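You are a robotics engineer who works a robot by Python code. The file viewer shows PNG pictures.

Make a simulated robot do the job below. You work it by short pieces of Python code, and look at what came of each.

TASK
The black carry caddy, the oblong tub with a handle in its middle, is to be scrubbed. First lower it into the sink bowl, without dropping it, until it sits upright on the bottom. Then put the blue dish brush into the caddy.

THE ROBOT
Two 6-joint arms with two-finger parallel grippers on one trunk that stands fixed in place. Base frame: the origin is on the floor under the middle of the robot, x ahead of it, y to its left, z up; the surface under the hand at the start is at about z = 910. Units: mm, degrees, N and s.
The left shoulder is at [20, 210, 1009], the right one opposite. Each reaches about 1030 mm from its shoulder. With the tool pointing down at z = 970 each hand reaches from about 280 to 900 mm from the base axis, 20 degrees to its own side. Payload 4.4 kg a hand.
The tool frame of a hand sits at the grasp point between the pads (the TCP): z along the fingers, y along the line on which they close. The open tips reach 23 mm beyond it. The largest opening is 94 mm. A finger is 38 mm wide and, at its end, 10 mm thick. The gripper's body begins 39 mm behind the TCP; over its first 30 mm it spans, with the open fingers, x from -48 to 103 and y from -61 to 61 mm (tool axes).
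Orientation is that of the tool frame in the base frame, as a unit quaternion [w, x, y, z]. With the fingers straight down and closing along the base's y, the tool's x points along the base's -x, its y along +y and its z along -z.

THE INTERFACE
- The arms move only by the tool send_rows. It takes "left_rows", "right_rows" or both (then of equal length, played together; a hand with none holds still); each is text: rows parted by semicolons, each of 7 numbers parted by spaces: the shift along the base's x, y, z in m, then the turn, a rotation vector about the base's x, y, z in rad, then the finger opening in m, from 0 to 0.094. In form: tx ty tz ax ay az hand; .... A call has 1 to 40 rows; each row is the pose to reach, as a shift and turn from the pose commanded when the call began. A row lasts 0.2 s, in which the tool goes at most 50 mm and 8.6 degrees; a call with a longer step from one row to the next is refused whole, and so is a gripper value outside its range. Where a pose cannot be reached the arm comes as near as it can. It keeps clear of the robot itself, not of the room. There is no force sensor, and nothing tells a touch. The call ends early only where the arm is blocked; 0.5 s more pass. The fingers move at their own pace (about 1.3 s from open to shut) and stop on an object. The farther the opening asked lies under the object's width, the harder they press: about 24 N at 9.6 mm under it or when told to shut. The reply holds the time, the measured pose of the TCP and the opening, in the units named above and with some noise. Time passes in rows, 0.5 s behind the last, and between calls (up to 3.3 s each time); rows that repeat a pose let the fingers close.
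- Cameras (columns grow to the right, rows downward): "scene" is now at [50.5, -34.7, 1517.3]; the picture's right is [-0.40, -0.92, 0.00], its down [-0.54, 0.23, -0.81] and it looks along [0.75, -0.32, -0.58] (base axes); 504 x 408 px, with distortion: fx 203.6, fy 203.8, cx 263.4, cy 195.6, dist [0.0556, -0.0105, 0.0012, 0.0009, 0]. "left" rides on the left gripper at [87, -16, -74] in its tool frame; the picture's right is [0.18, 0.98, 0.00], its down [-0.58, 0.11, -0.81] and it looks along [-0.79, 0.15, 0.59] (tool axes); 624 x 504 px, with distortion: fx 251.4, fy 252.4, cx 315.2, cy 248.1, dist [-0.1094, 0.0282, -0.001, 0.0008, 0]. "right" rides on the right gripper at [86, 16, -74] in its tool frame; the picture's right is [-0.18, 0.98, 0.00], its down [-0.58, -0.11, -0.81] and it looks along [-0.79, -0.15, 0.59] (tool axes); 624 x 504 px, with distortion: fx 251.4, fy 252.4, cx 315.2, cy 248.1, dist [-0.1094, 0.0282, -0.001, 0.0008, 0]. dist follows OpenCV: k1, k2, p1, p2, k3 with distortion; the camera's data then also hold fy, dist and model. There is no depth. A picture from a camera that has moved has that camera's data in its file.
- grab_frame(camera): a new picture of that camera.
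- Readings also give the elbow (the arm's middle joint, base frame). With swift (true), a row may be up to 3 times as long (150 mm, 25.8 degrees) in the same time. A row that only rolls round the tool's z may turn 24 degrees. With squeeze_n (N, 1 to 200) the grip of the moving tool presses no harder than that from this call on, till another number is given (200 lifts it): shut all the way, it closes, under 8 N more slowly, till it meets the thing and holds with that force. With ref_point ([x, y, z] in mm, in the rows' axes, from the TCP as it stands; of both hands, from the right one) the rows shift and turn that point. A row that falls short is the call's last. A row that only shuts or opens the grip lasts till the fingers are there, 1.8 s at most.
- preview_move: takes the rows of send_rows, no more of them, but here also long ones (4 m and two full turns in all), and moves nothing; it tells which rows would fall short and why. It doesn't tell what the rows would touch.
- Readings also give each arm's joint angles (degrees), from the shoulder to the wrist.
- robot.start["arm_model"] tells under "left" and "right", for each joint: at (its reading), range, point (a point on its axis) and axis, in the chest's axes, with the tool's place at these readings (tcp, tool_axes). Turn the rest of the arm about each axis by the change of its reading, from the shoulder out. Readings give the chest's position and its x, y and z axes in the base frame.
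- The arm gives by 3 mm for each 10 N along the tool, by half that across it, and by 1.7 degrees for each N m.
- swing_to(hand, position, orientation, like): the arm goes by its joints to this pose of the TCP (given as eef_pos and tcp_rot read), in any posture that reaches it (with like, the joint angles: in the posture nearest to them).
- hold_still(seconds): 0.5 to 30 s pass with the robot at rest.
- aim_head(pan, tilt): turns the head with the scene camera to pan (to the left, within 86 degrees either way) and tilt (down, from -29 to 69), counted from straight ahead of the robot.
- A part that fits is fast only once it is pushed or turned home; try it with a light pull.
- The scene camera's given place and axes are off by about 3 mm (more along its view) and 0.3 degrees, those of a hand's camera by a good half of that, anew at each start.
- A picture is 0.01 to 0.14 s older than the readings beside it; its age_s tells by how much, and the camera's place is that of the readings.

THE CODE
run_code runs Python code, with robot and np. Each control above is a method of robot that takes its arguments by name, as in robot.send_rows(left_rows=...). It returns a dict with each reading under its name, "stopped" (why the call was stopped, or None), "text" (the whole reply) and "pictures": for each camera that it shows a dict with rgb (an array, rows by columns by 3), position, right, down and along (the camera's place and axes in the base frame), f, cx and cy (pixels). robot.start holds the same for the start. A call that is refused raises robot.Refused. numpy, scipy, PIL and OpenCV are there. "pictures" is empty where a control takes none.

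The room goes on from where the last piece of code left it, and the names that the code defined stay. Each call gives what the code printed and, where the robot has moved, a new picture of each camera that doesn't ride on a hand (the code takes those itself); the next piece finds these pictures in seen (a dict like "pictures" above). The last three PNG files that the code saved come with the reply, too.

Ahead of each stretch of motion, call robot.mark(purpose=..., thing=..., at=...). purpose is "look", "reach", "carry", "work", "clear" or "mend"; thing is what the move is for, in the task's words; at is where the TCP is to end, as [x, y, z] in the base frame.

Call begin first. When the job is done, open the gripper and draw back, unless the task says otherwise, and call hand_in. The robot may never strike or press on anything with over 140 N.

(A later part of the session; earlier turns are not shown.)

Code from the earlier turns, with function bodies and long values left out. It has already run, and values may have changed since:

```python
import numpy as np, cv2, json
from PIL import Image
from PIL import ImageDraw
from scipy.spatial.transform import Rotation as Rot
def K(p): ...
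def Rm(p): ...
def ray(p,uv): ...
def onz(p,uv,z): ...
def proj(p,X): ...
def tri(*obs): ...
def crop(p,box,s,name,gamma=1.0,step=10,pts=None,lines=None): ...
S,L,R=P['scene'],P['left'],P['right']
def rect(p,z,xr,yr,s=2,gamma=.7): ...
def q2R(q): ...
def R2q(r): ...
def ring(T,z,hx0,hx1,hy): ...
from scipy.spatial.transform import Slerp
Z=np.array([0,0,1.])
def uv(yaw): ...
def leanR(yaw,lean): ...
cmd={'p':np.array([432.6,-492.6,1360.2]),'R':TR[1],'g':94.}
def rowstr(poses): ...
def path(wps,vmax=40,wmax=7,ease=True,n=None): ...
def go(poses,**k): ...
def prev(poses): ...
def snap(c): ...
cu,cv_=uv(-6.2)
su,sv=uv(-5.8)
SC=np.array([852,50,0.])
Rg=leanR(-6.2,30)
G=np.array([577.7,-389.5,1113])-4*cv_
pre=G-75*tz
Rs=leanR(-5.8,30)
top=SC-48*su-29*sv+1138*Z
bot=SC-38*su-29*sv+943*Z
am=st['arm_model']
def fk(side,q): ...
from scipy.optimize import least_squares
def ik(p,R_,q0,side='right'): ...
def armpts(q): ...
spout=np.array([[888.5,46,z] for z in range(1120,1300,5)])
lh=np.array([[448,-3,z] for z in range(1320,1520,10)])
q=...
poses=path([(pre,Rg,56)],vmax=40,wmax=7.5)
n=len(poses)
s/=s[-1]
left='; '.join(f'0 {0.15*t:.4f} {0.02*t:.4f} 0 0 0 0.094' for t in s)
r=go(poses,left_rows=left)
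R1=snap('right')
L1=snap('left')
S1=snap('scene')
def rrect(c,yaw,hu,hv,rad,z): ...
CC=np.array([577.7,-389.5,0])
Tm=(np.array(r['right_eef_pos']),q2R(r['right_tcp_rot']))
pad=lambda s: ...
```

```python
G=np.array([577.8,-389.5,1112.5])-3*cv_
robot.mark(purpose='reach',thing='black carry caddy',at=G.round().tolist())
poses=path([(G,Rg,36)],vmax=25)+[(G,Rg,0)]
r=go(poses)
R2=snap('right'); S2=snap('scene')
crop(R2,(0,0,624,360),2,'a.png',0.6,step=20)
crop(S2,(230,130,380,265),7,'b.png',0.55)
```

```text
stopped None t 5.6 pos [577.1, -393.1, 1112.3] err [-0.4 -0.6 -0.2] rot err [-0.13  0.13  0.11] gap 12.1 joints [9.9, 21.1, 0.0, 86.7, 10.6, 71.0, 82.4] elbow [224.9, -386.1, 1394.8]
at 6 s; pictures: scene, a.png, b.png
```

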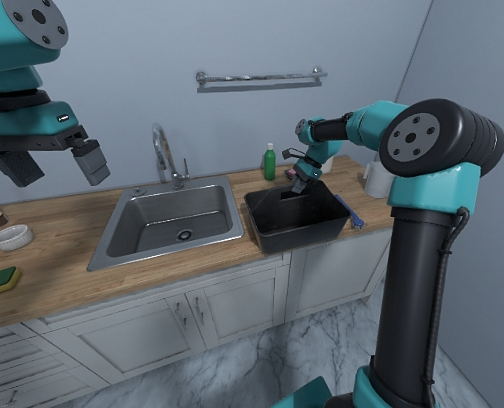

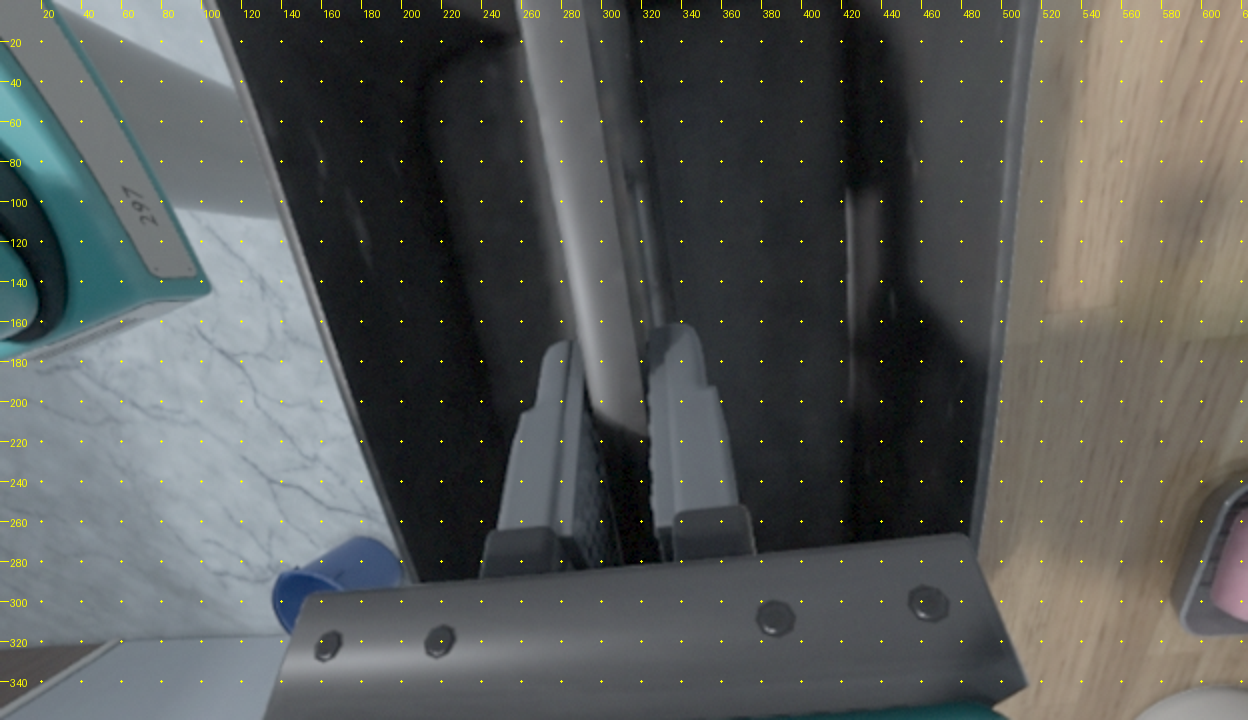

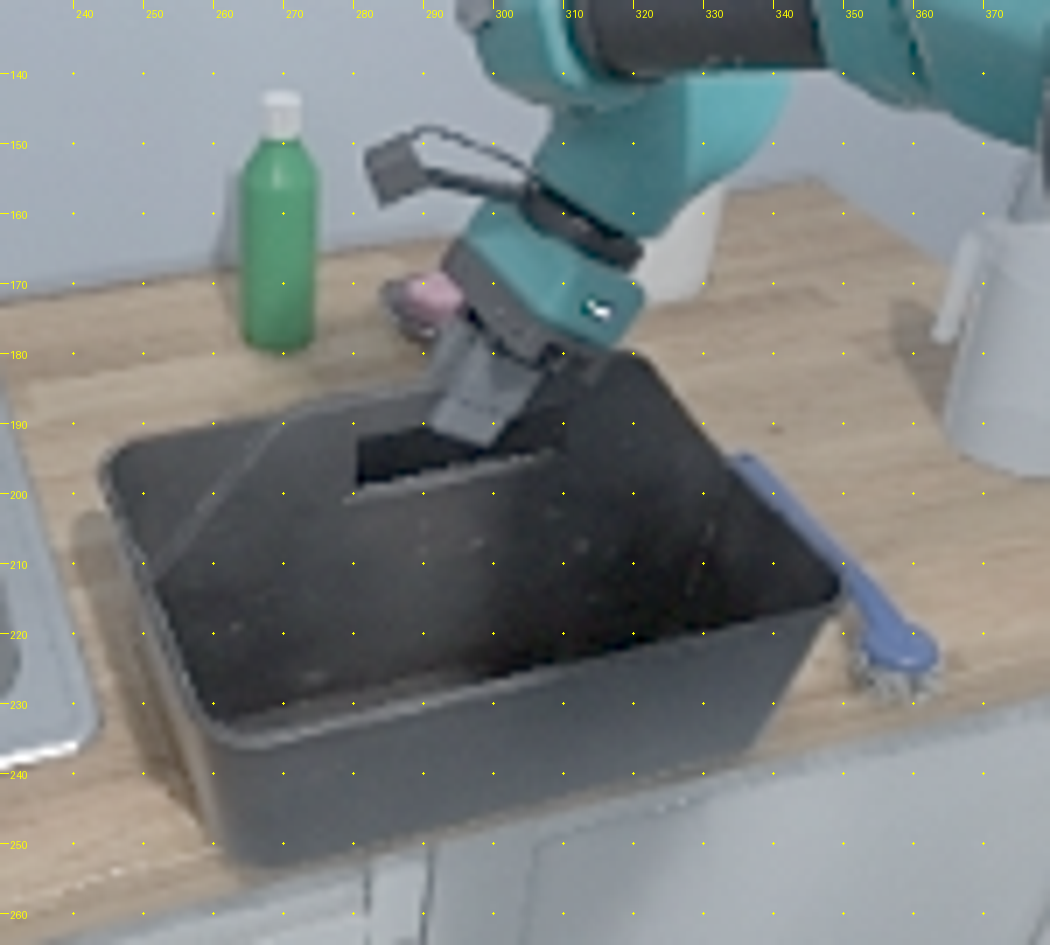

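```python
robot.mark(purpose='carry',thing='black carry caddy',at=bot.round().tolist())
poses=path([(G+40*Z,Rg,0)],vmax=14)
r=go(poses)
R3=snap('right'); S3=snap('scene'); L3=snap('left')
def caddy_lines(c,yaw,dz): return [rrect(c,yaw,128,177,28,1031+dz),rrect(c,yaw,108,157,25,911+dz),rrect(c,yaw,5,100,1,1121+dz)]
dz=r['right_eef_pos'][2]-1112.3
crop(S3,(230,130,380,265),7,'b.png',0.55,lines=caddy_lines(CC,-6.2,dz))
crop(L3,(0,80,220,260),5,'c.png',0.55,lines=caddy_lines(CC,-6.2,dz))
Image.fromarray((((R2['rgb']/255.)**.5*np.array([1,0,0])+(R3['rgb']/255.)**.5*np.array([0,1,1]))*255).astype('u1')).resize((1248,1008)).save('a.png')
```

```text
stopped None t 6.9 pos [577.9, -391.3, 1153.1] err [0.4 1.2 0.6] rot err [-0.14 -0.03  0.07] gap 12.0 joints [8.4, 19.9, 0.0, 82.8, 10.2, 75.9, 84.8] elbow [216.1, -383.6, 1397.9]
at 7 s; pictures: scene, b.png, c.png, a.png
```

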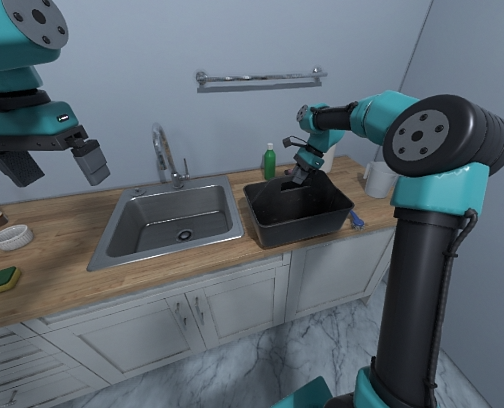

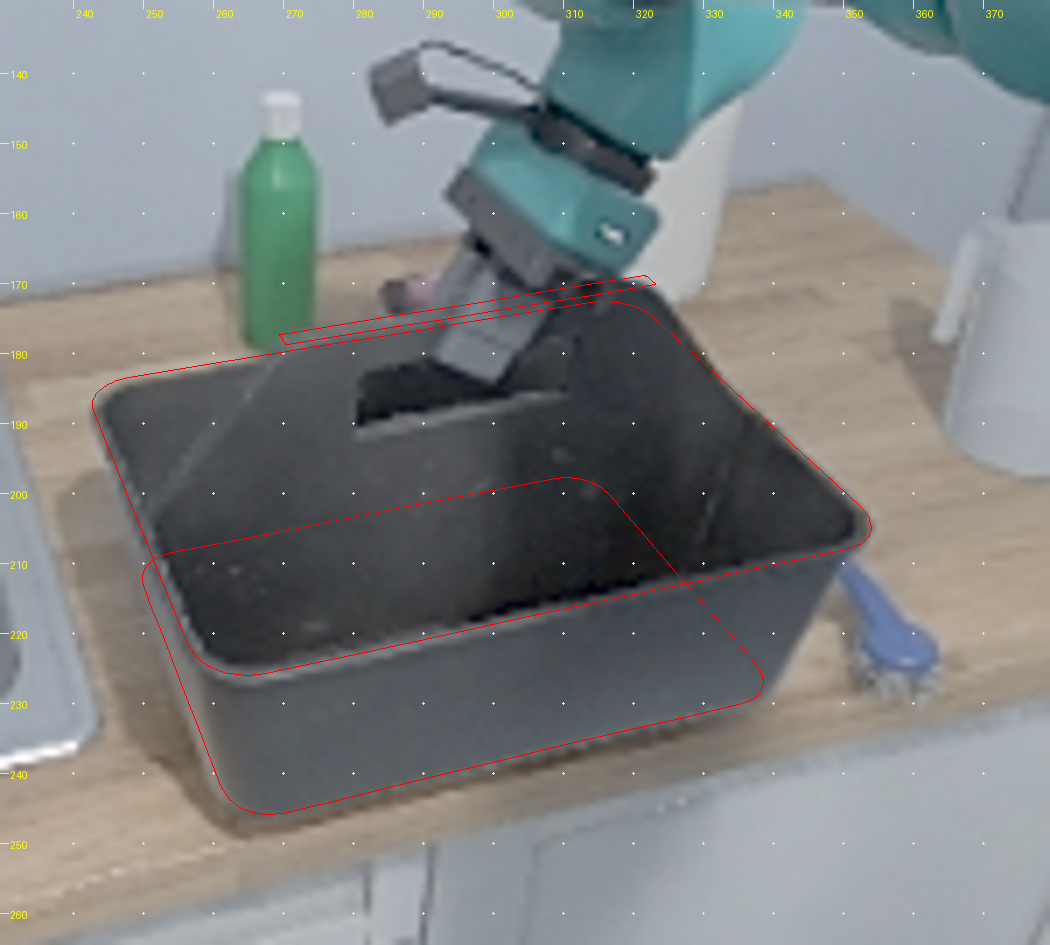

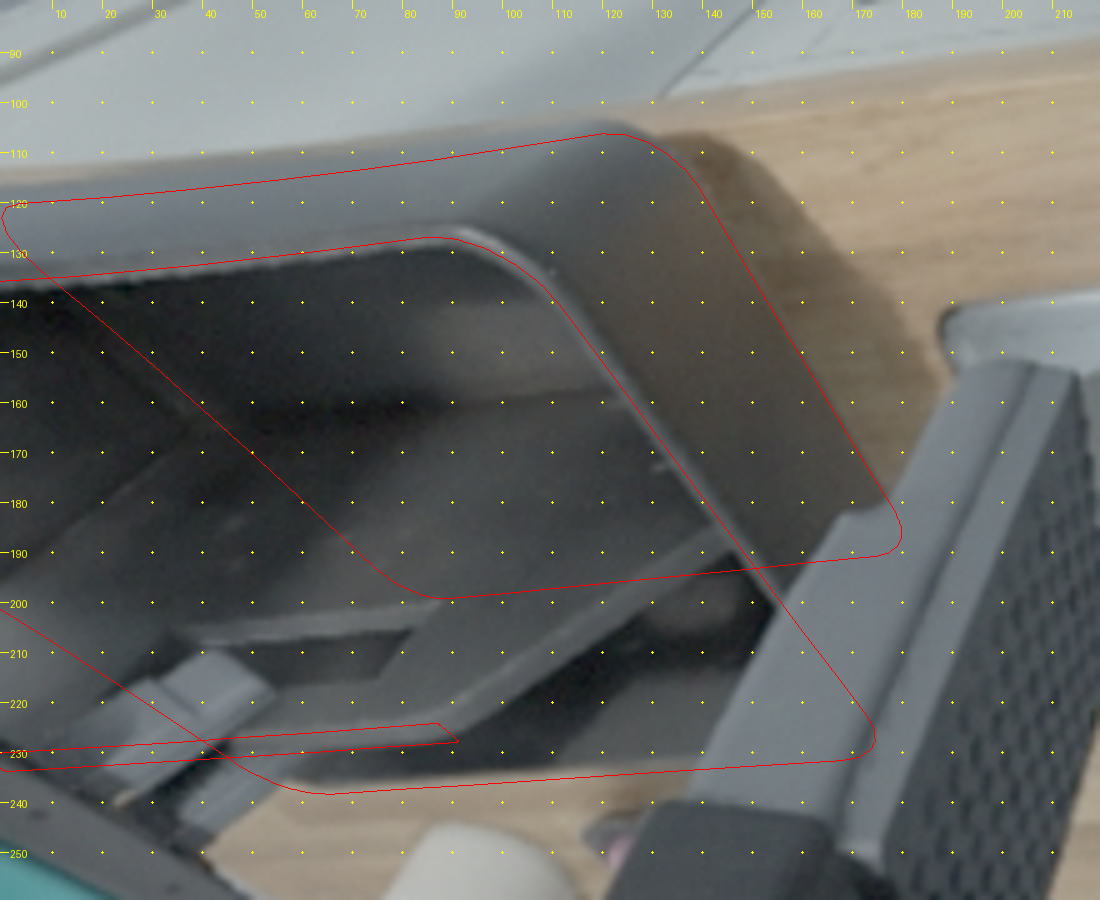

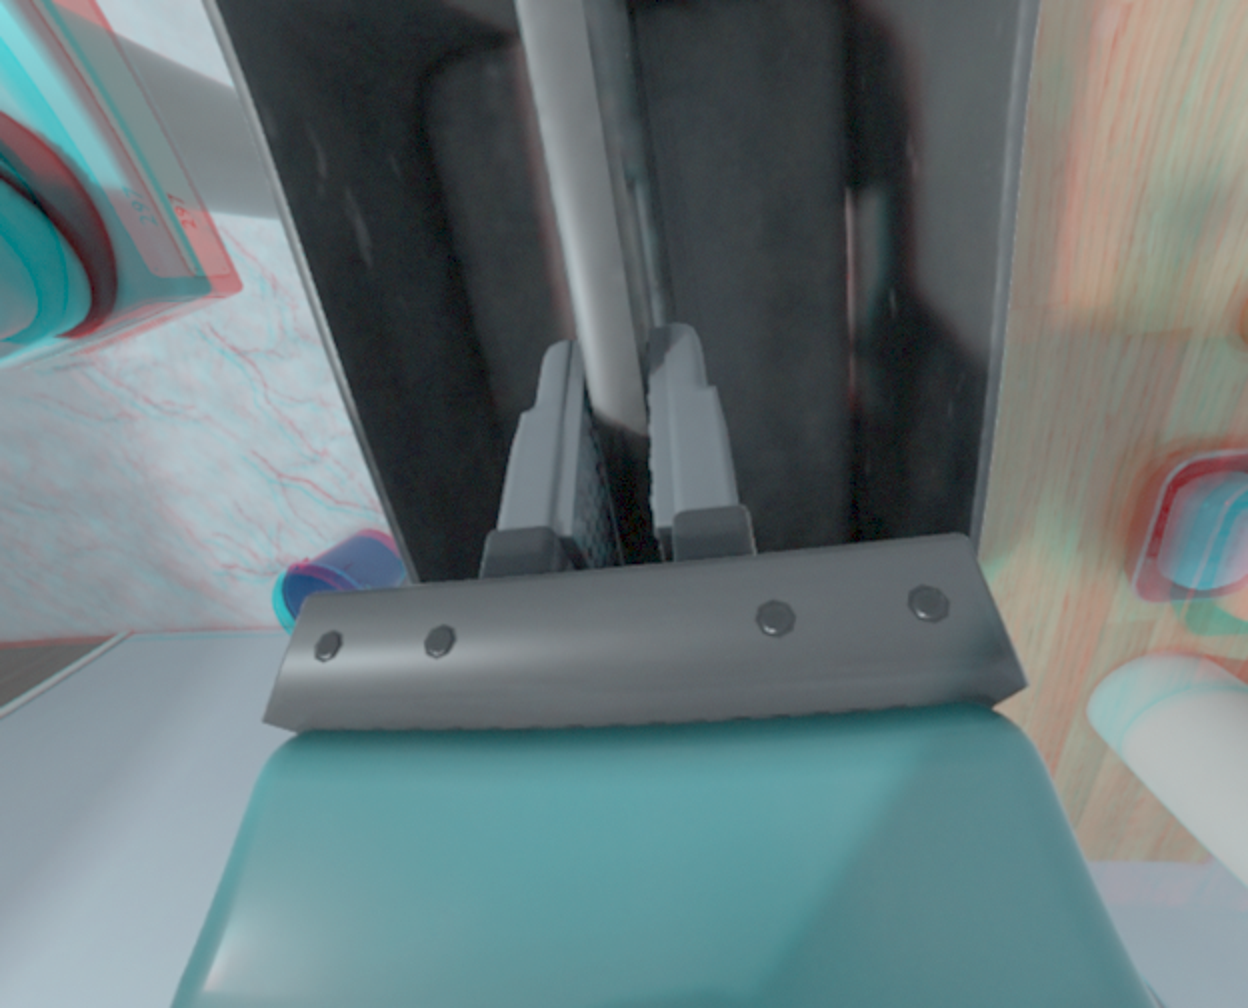

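```python
top=SC-47*su-28*sv+1140*Z
robot.mark(purpose='carry',thing='black carry caddy',at=bot.round().tolist())
def smooth(p1,R1,g,n):
    t=np.linspace(0,1,n+1)[1:]; s=(1-np.cos(np.pi*t))/2
    fr=Slerp([0,1],Rot.concatenate([cmd['R'],R1]))
    return [(cmd['p']+(p1-cmd['p'])*k,fr(min(k,1)),g) for k in s]
poses=smooth(top,Rs,0,19)
prev(poses)
r=go(poses)
R4=snap('right'); S4=snap('scene'); L4=snap('left')
def cad_now(r):
    p=np.array(r['right_eef_pos']); return caddy_lines(p+3.5*sv,-5.8,p[2]-1112.3)
sink=[rrect(SC,-5.8,184,230,40,913)]
crop(S4,(60,100,300,290),5,'b.png',0.6,lines=cad_now(r)+sink)
crop(L4,(180,100,440,300),5,'c.png',0.6,lines=cad_now(r)+sink)
crop(R4,(0,0,624,360),2,'a.png',0.6,step=20,lines=sink)
```

```text
every row is in reach
stopped None t 11.1 pos [802.5, 27.7, 1140.3] err [0.1 0.8 0.3] rot err [0.04 0.02 0.1 ] gap 12.0 joints [-22.0, 63.4, 0.0, 24.6, 8.1, 85.6, 117.0] elbow [424.0, -113.9, 1228.2]
at 11 s; pictures: scene, b.png, c.png, a.png
```

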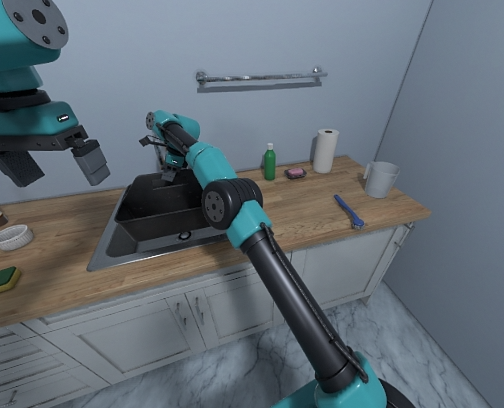

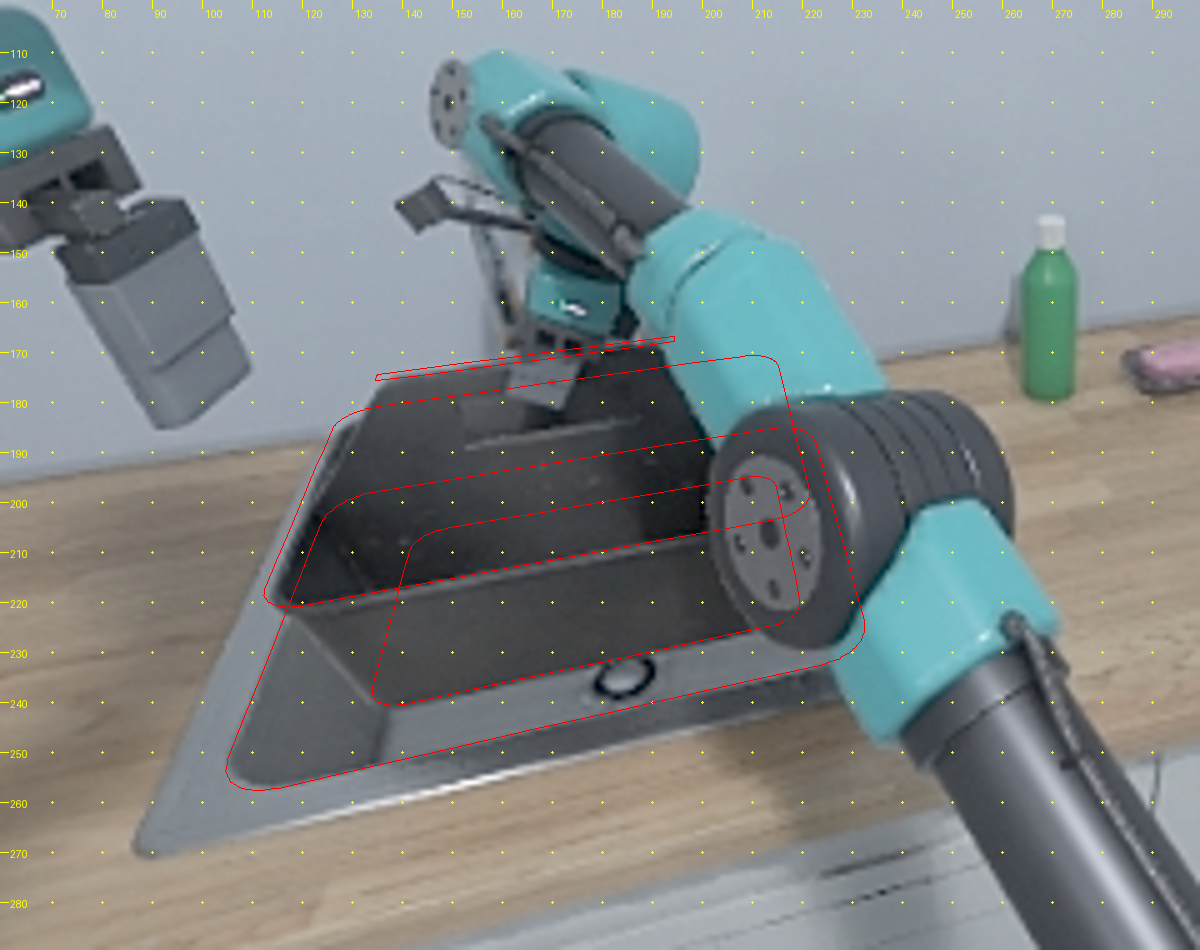

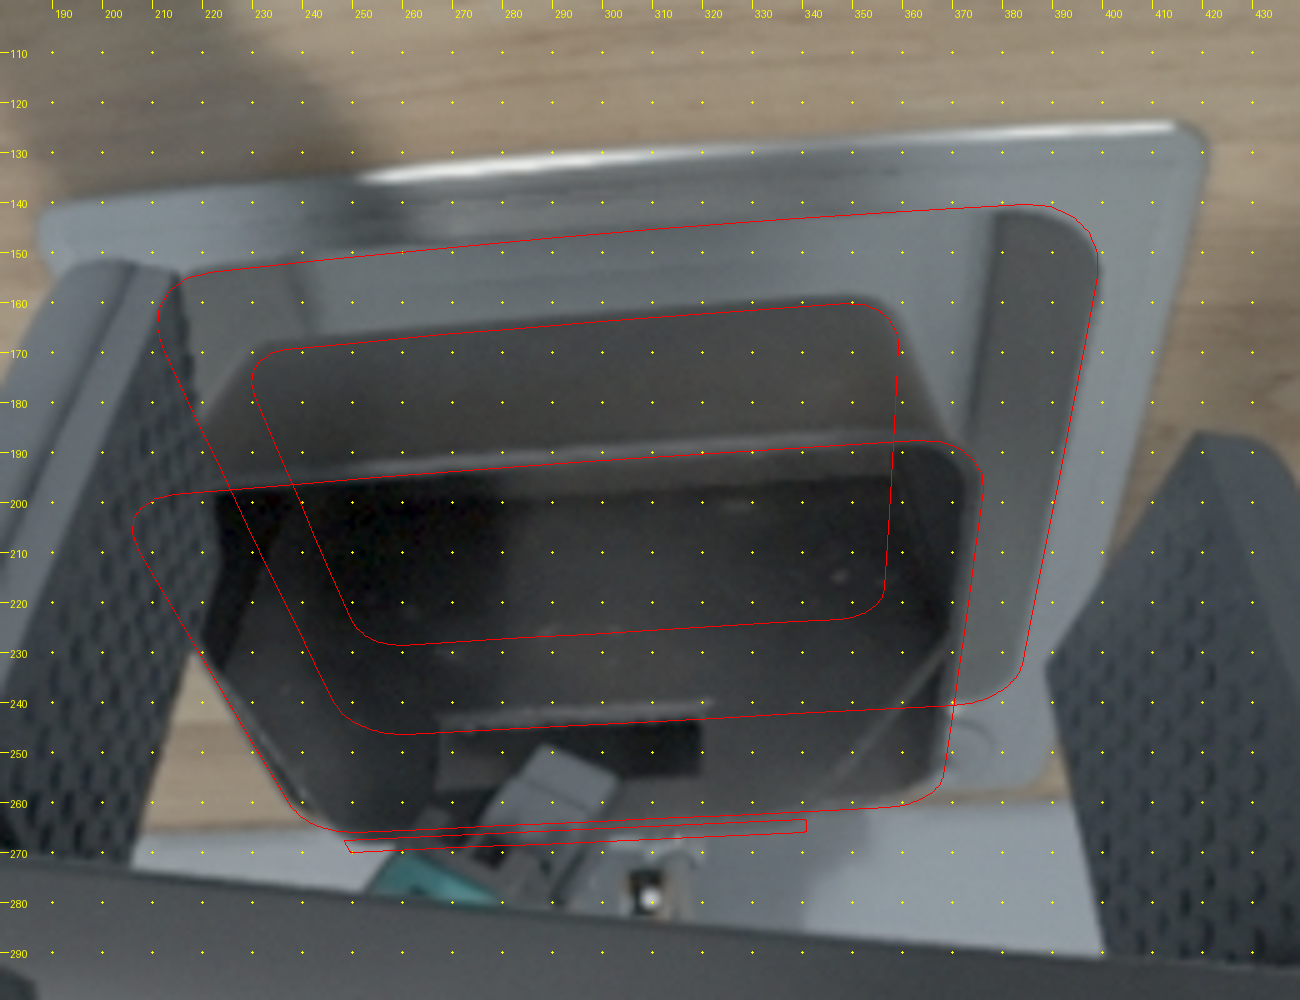

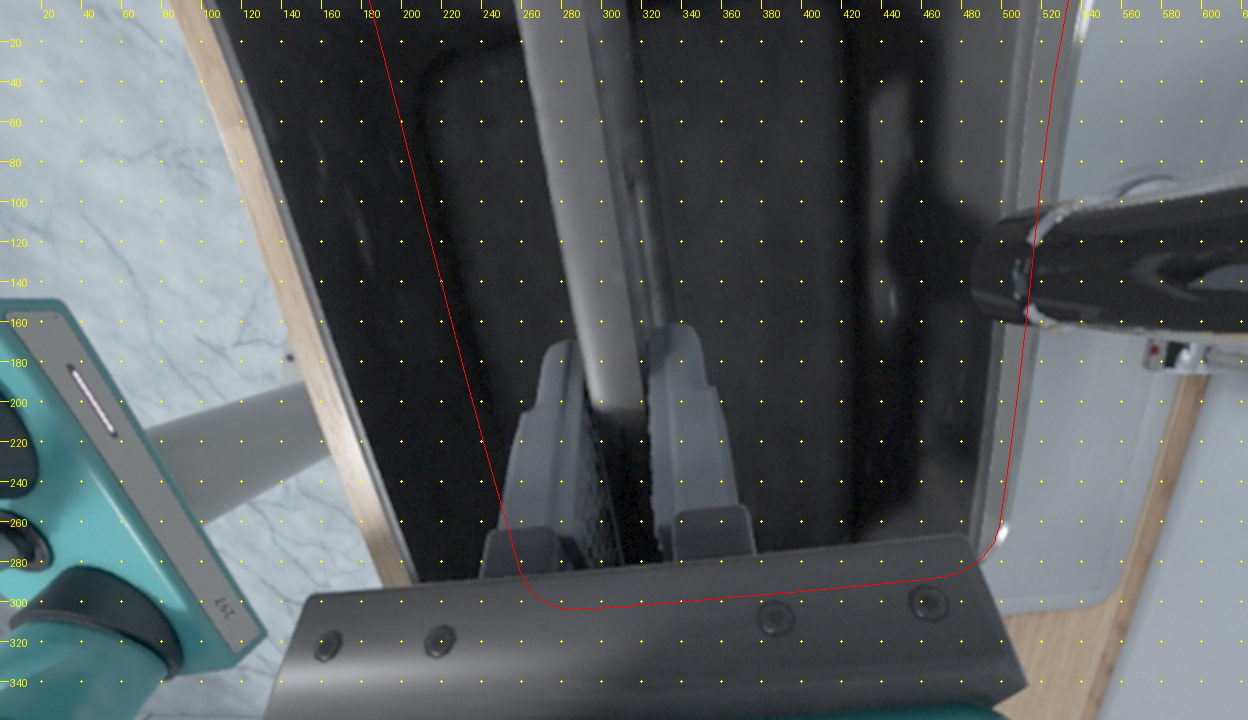

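```python
print('spout front at z1120',onz(R4,(484,137),1120),'tri',tri((S,(163,168.5)),(L,(371,275.5)),(R4,(503,137))))
ims=[rect(p,742,(660,1080),(-220,320),1.4,.8) for p in (S1,L,R,L1)]
W=Image.new('RGB',(ims[0].width*2,ims[0].height*2))
for i,im in enumerate(ims):
    d=ImageDraw.Draw(im); d.line([((320-y)*1.4,(1080-x)*1.4) for x,y,z in rrect(SC,-5.8,184,230,40,742)],fill='red')
    W.paste(im,((i%2)*im.width,(i//2)*im.height))
W.save('a.png')
ims=[rect(p,742,(820,945),(-15,110),5,.8) for p in (S1,L,R,L1)]
W=Image.new('RGB',(ims[0].width*2,ims[0].height*2))
for i,im in enumerate(ims): W.paste(im,((i%2)*im.width,(i//2)*im.height))
W.save('b.png')
```

```text
spout front at z1120 [ 889.67598156   46.996528   1120.        ] tri (array([ 901.5,   46.2, 1113.5]), [0.7, 1.7, 2.0])
at 11 s; pictures: a.png, b.png
```

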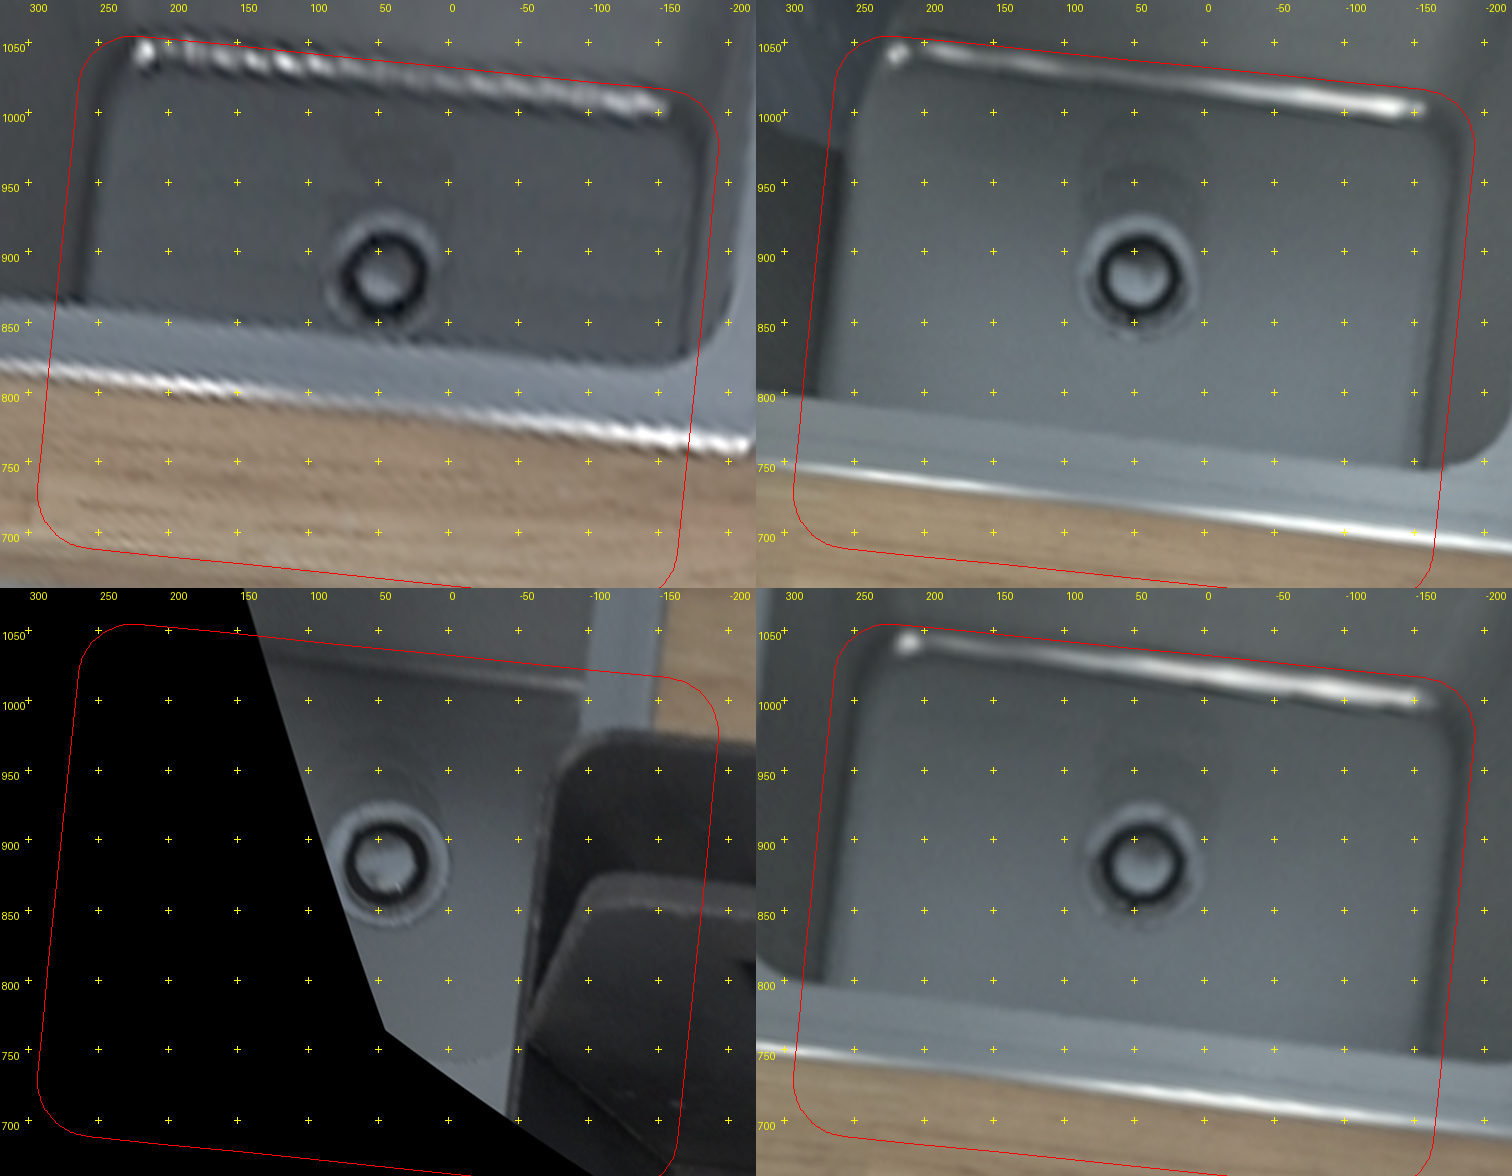

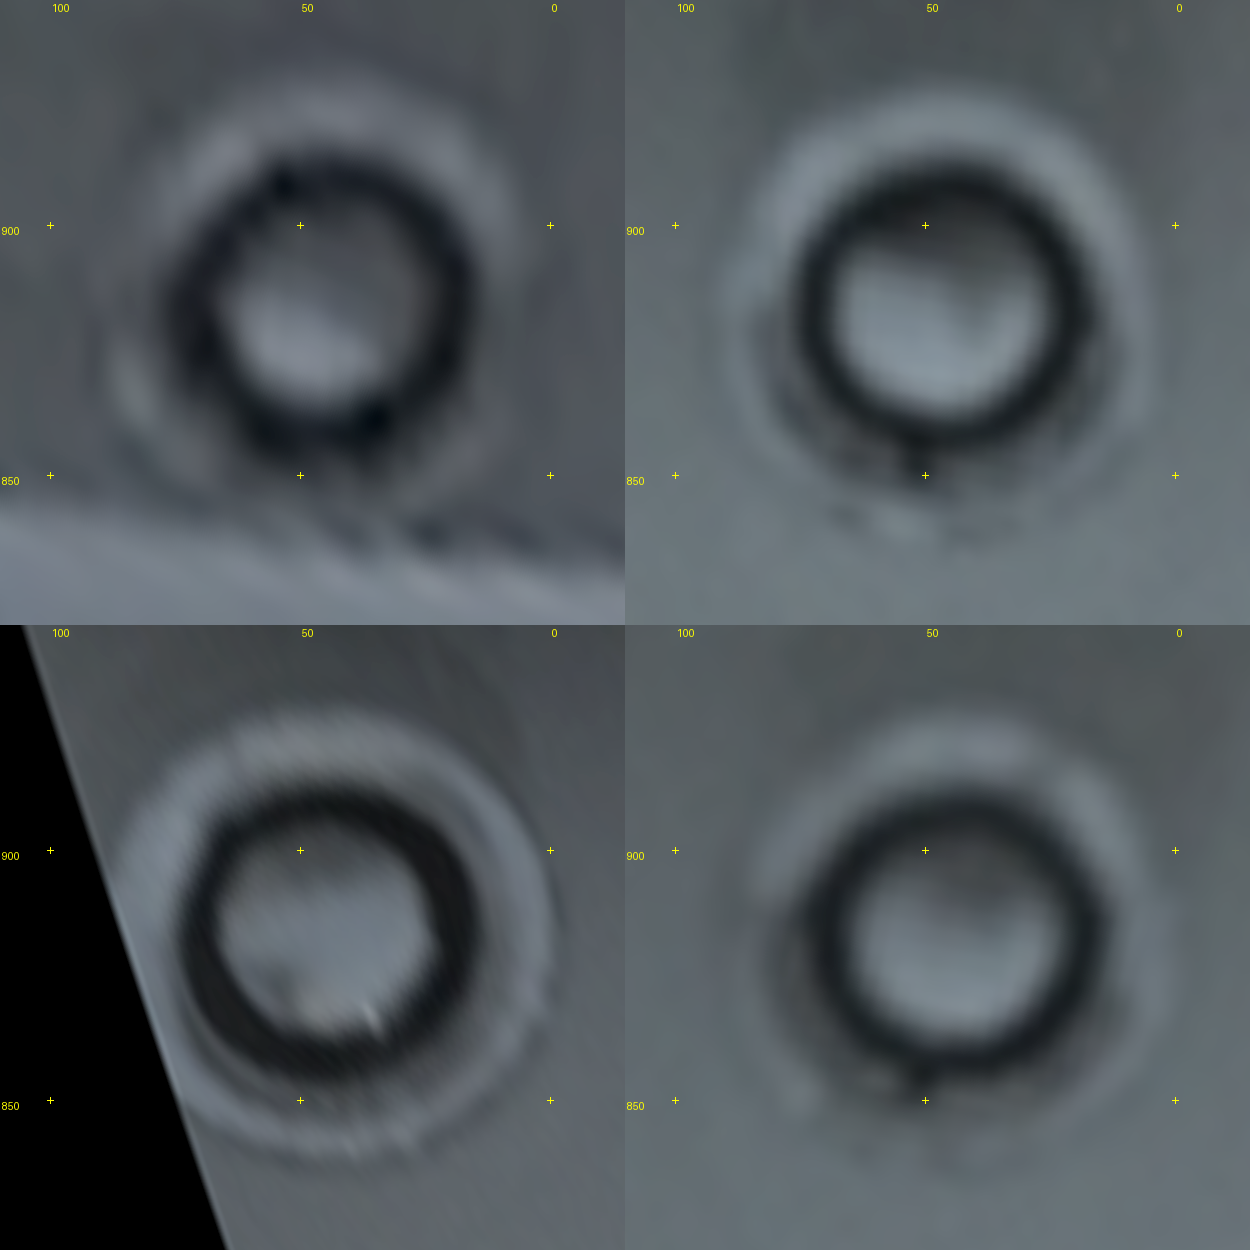

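```python
bot=SC-31*su-23*sv+941.5*Z
robot.mark(purpose='carry',thing='black carry caddy',at=bot.round().tolist())
zs=[1136,1125,1107,1085,1061,1037,1014,993,976,963,954,948,944,941.5]
poses=[(top+(bot-top)*((1140-z)/(1140-941.5)),Rs,0) for z in zs]
r=go(poses)
R5=snap('right'); S5=snap('scene'); L5=snap('left')
print([robot.grab_frame(camera='right')['right_eef_pos'] for i in range(4)])
crop(S5,(60,100,300,290),5,'b.png',0.6,lines=cad_now(r)[::2]+sink)
crop(L5,(180,100,440,300),5,'c.png',0.6,lines=cad_now(r)[::2]+sink)
def ana(A,B,n): Image.fromarray((((A['rgb']/255.)**.5*np.array([1,0,0])+(B['rgb']/255.)**.5*np.array([0,1,1]))*255).astype('u1')).crop((0,0,624,340)).resize((1560,850)).save(n)
ana(R4,R5,'a.png')
```

```text
stopped None t 14.2 pos [818.8, 30.5, 943.0] err [-0.   0.2  1.5] rot err [-0.12  0.02  0.1 ] gap 12.1 joints [-17.3, 68.1, 0.0, 43.1, 9.4, 63.5, 108.7] elbow [446.8, -130.7, 1182.8]
Traceback (most recent call last):
  File "code16", line 8, in <module>
    print([robot.grab_frame(camera='right')['right_eef_pos'] for i in range(4)])
           ~~~~~~~~~~~~~~~~~~~~~~~~~~~~~~~~^^^^^^^^^^^^^^^^^
KeyError: 'right_eef_pos'
at 14 s; pictures: scene
```

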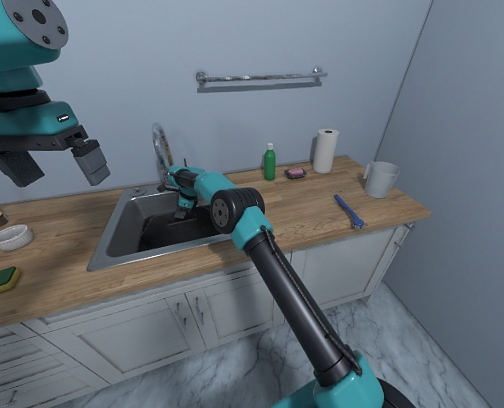

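```python
crop(S5,(60,100,300,290),5,'b.png',0.6,lines=cad_now(r)[::2]+sink)
crop(L5,(180,100,440,300),5,'c.png',0.6,lines=cad_now(r)[::2]+sink)
def ana(A,B,n): Image.fromarray((((A['rgb']/255.)**.5*np.array([1,0,0])+(B['rgb']/255.)**.5*np.array([0,1,1]))*255).astype('u1')).crop((0,0,624,340)).resize((1560,850)).save(n)
ana(R4,R5,'a.png')
print([snap('right')['position'] for i in range(4)], cmd['p']+Rs.apply([86,16,-74]))
print(R4['position'],top+Rs.apply([86,16,-74]))
def shift(A,B,box):
    x0,y0,x1,y1=box; a=cv2.cvtColor(A['rgb'],cv2.COLOR_RGB2GRAY).astype('f4'); b=cv2.cvtColor(B['rgb'],cv2.COLOR_RGB2GRAY).astype('f4')
    up=lambda m:cv2.resize(cv2.GaussianBlur(m,(0,0),.8),None,fx=5,fy=5,interpolation=cv2.INTER_CUBIC)
    m=cv2.matchTemplate(up(b[y0-8:y1+8,x0-8:x1+8]),up(a[y0:y1,x0:x1]),cv2.TM_CCOEFF_NORMED); _,mx,_,loc=cv2.minMaxLoc(m); return (np.array(loc)/5-8).round(1),round(mx,2)
for box in [(150,70,190,135),(262,20,330,60),(280,120,325,150)]: print(box,shift(R2,R4,box),shift(R4,R5,box))
```

```text
[array([ 837.4,   66. , 1050.4]), array([ 837.4,   66. , 1050.4]), array([ 837.4,   66. , 1050.4]), array([ 837.4,   66. , 1050.4])] [ 838.53990111   65.91991114 1048.58587988]
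[ 823.9   62.2 1248.5] [ 822.11652828   62.56240835 1247.08587988]
(150, 70, 190, 135) (array([0.2, 0.4]), 0.99) (array([0.8, 2.4]), 0.73)
(262, 20, 330, 60) (array([0.6, 2.4]), 0.97) (array([-0.6, -4.8]), 0.98)
(280, 120, 325, 150) (array([1.4, 8. ]), 0.95) (array([-0.2, -1.8]), 0.99)
at 14 s; pictures: b.png, c.png, a.png
```

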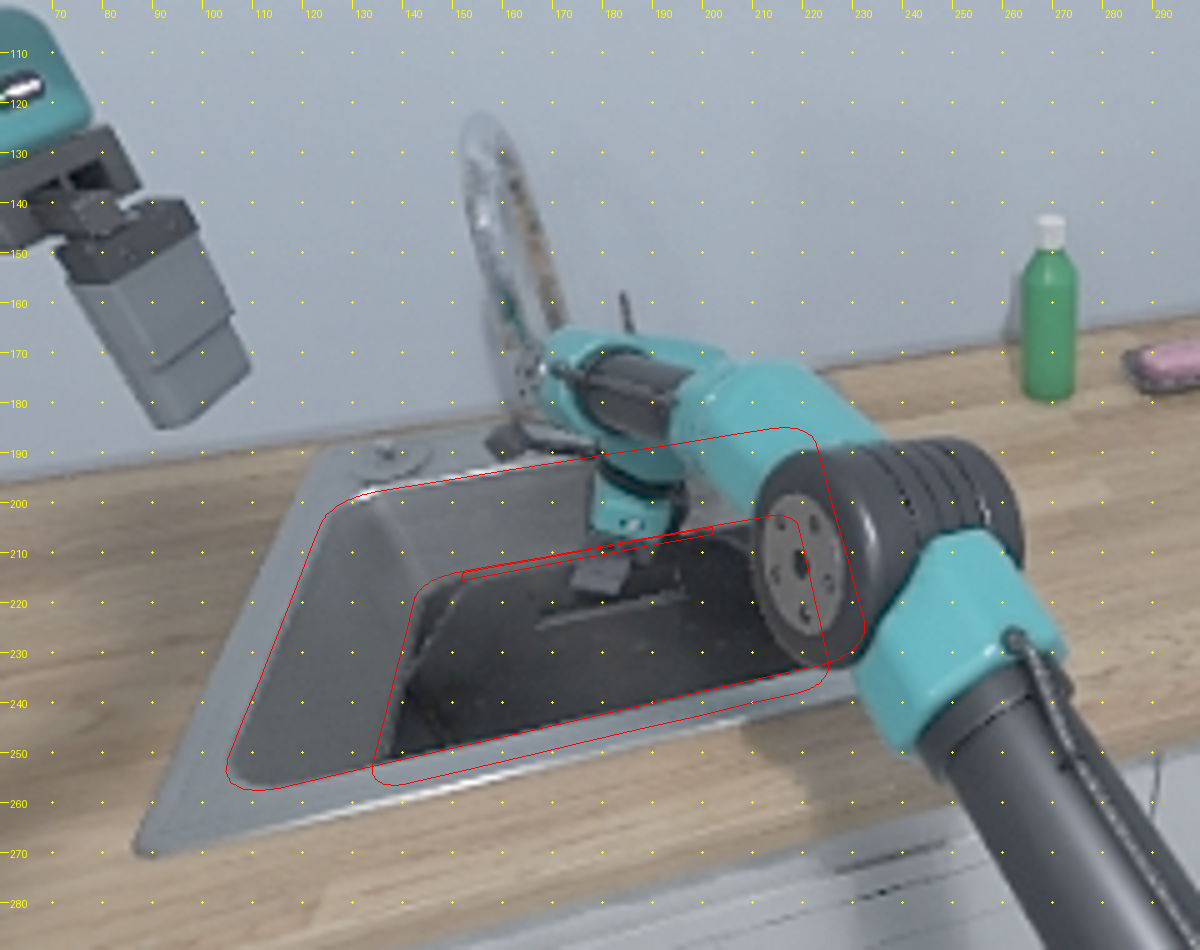

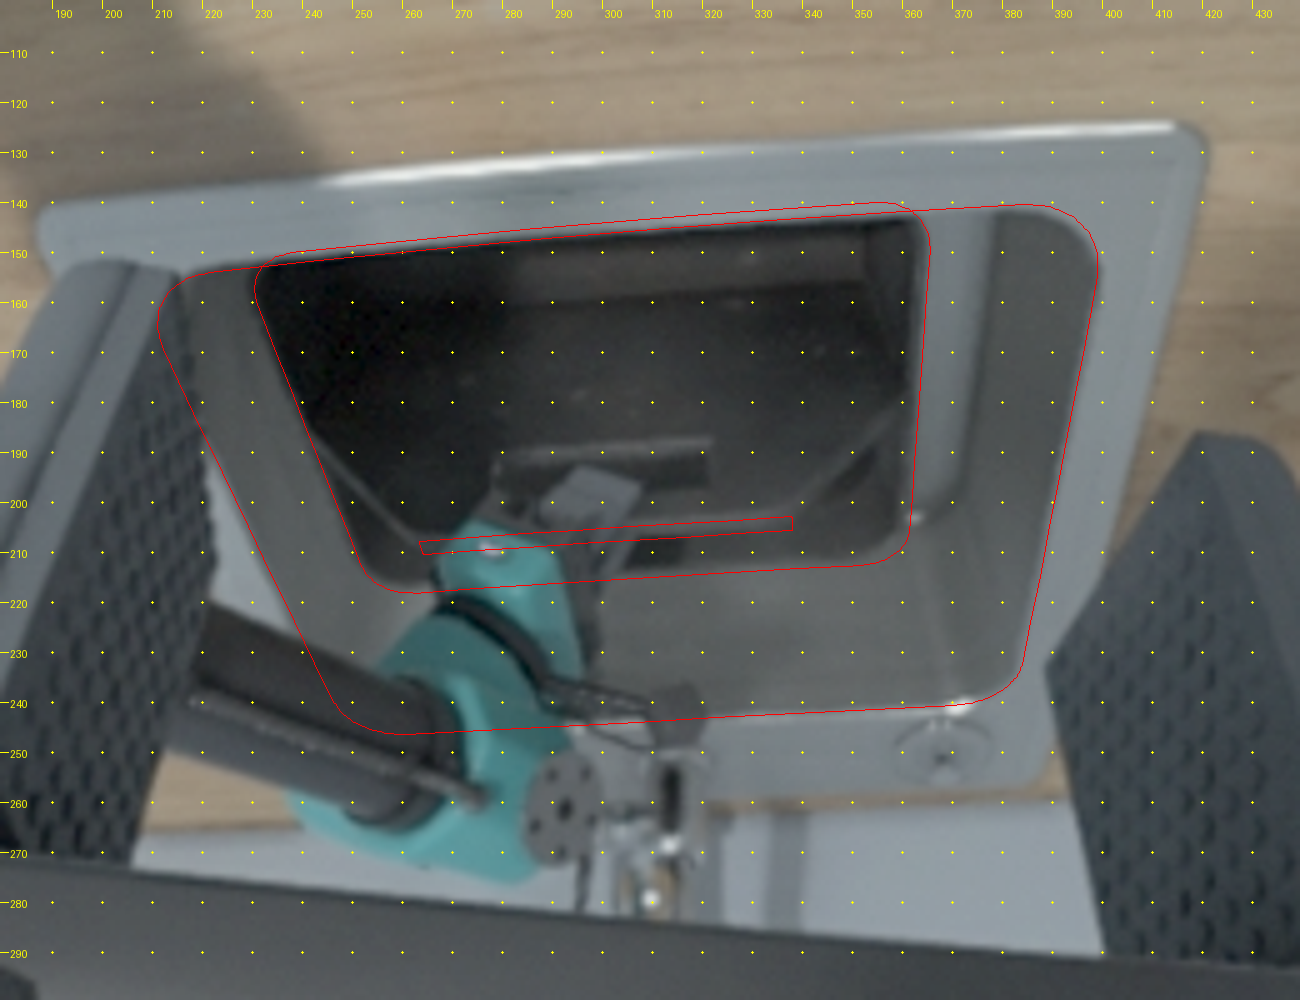

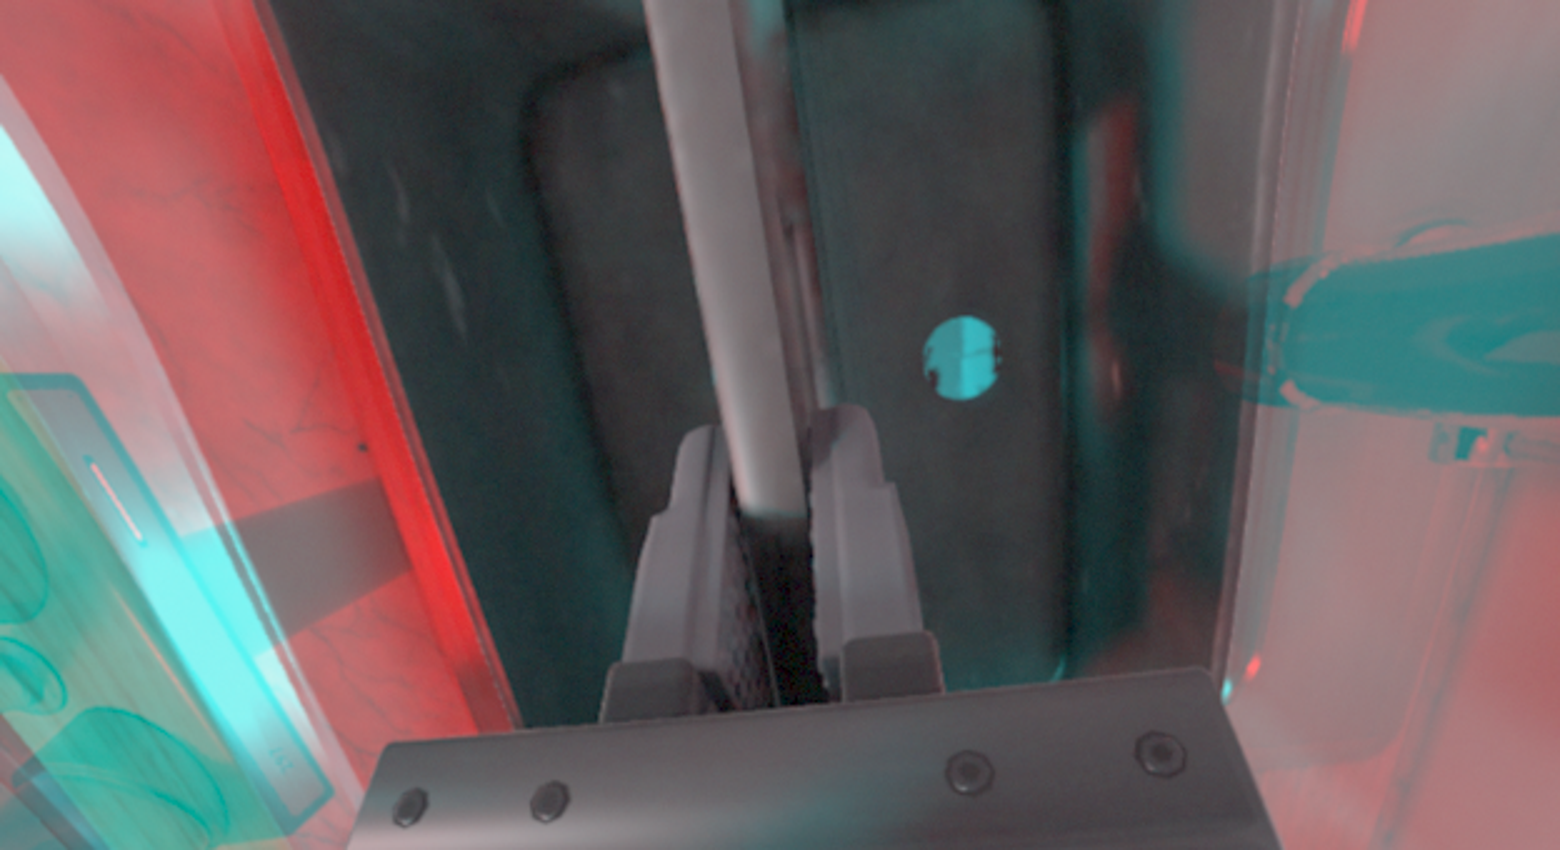

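```python
print('jug base',onz(S5,(375,192),911),'towel',onz(S5,(322,169),911))
crop(S5,(325,185,375,235),18,'a.png',0.8,step=5)
crop(R,(235,65,315,190),9,'b.png',0.8,step=5)
def bluemask(p):
    a=p['rgb'].astype(float); return (a[...,2]-a[...,0])
# brush axis in the right camera's first picture, height from the scene camera
b=bluemask(R); out=[]
for y in range(104,176,8):
    w=np.clip(b[y,250:310]-0,0,None); xc=(w*np.arange(250,310)).sum()/w.sum()
    best=None
    o,d=ray(R,(xc,y)); zs=np.arange(905,975,.5); X=np.array([o+d*(z-o[2])/d[2] for z in zs]); px=proj(S5,X)
    bs=cv2.GaussianBlur(bluemask(S5).astype('f4'),(0,0),.7)
    val=np.clip(cv2.remap(bs,px[:,0].astype('f4')[None],px[:,1].astype('f4')[None],cv2.INTER_LINEAR)[0],0,None)
    z=(val*zs).sum()/val.sum(); Xp=o+d*(z-o[2])/d[2]
    print(y,Xp.round(1),'width',round((b[y,250:310]>0).sum()*((Xp-o)@R['along'])/251.4,1))
```

```text
jug base [ 626.05363191 -906.19824587  911.        ] towel [ 937.90020886 -810.52134855  911.        ]
104 [ 488.6 -637.3  938.5] width 42.4
112 [ 501.9 -640.6  944.2] width 31.8
120 [ 517.7 -646.4  943.6] width 23.1
128 [ 535.5 -652.   941.5] width 19.9
136 [ 555.3 -658.3  937.4] width 22.7
144 [ 576.8 -665.   932.6] width 25.7
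152 [ 599.  -671.6  928.9] width 28.9
160 [ 621.6 -678.9  926.2] width 27.7
168 [ 645.5 -686.4  923.8] width 26.3
at 14 s; pictures: a.png, b.png
```

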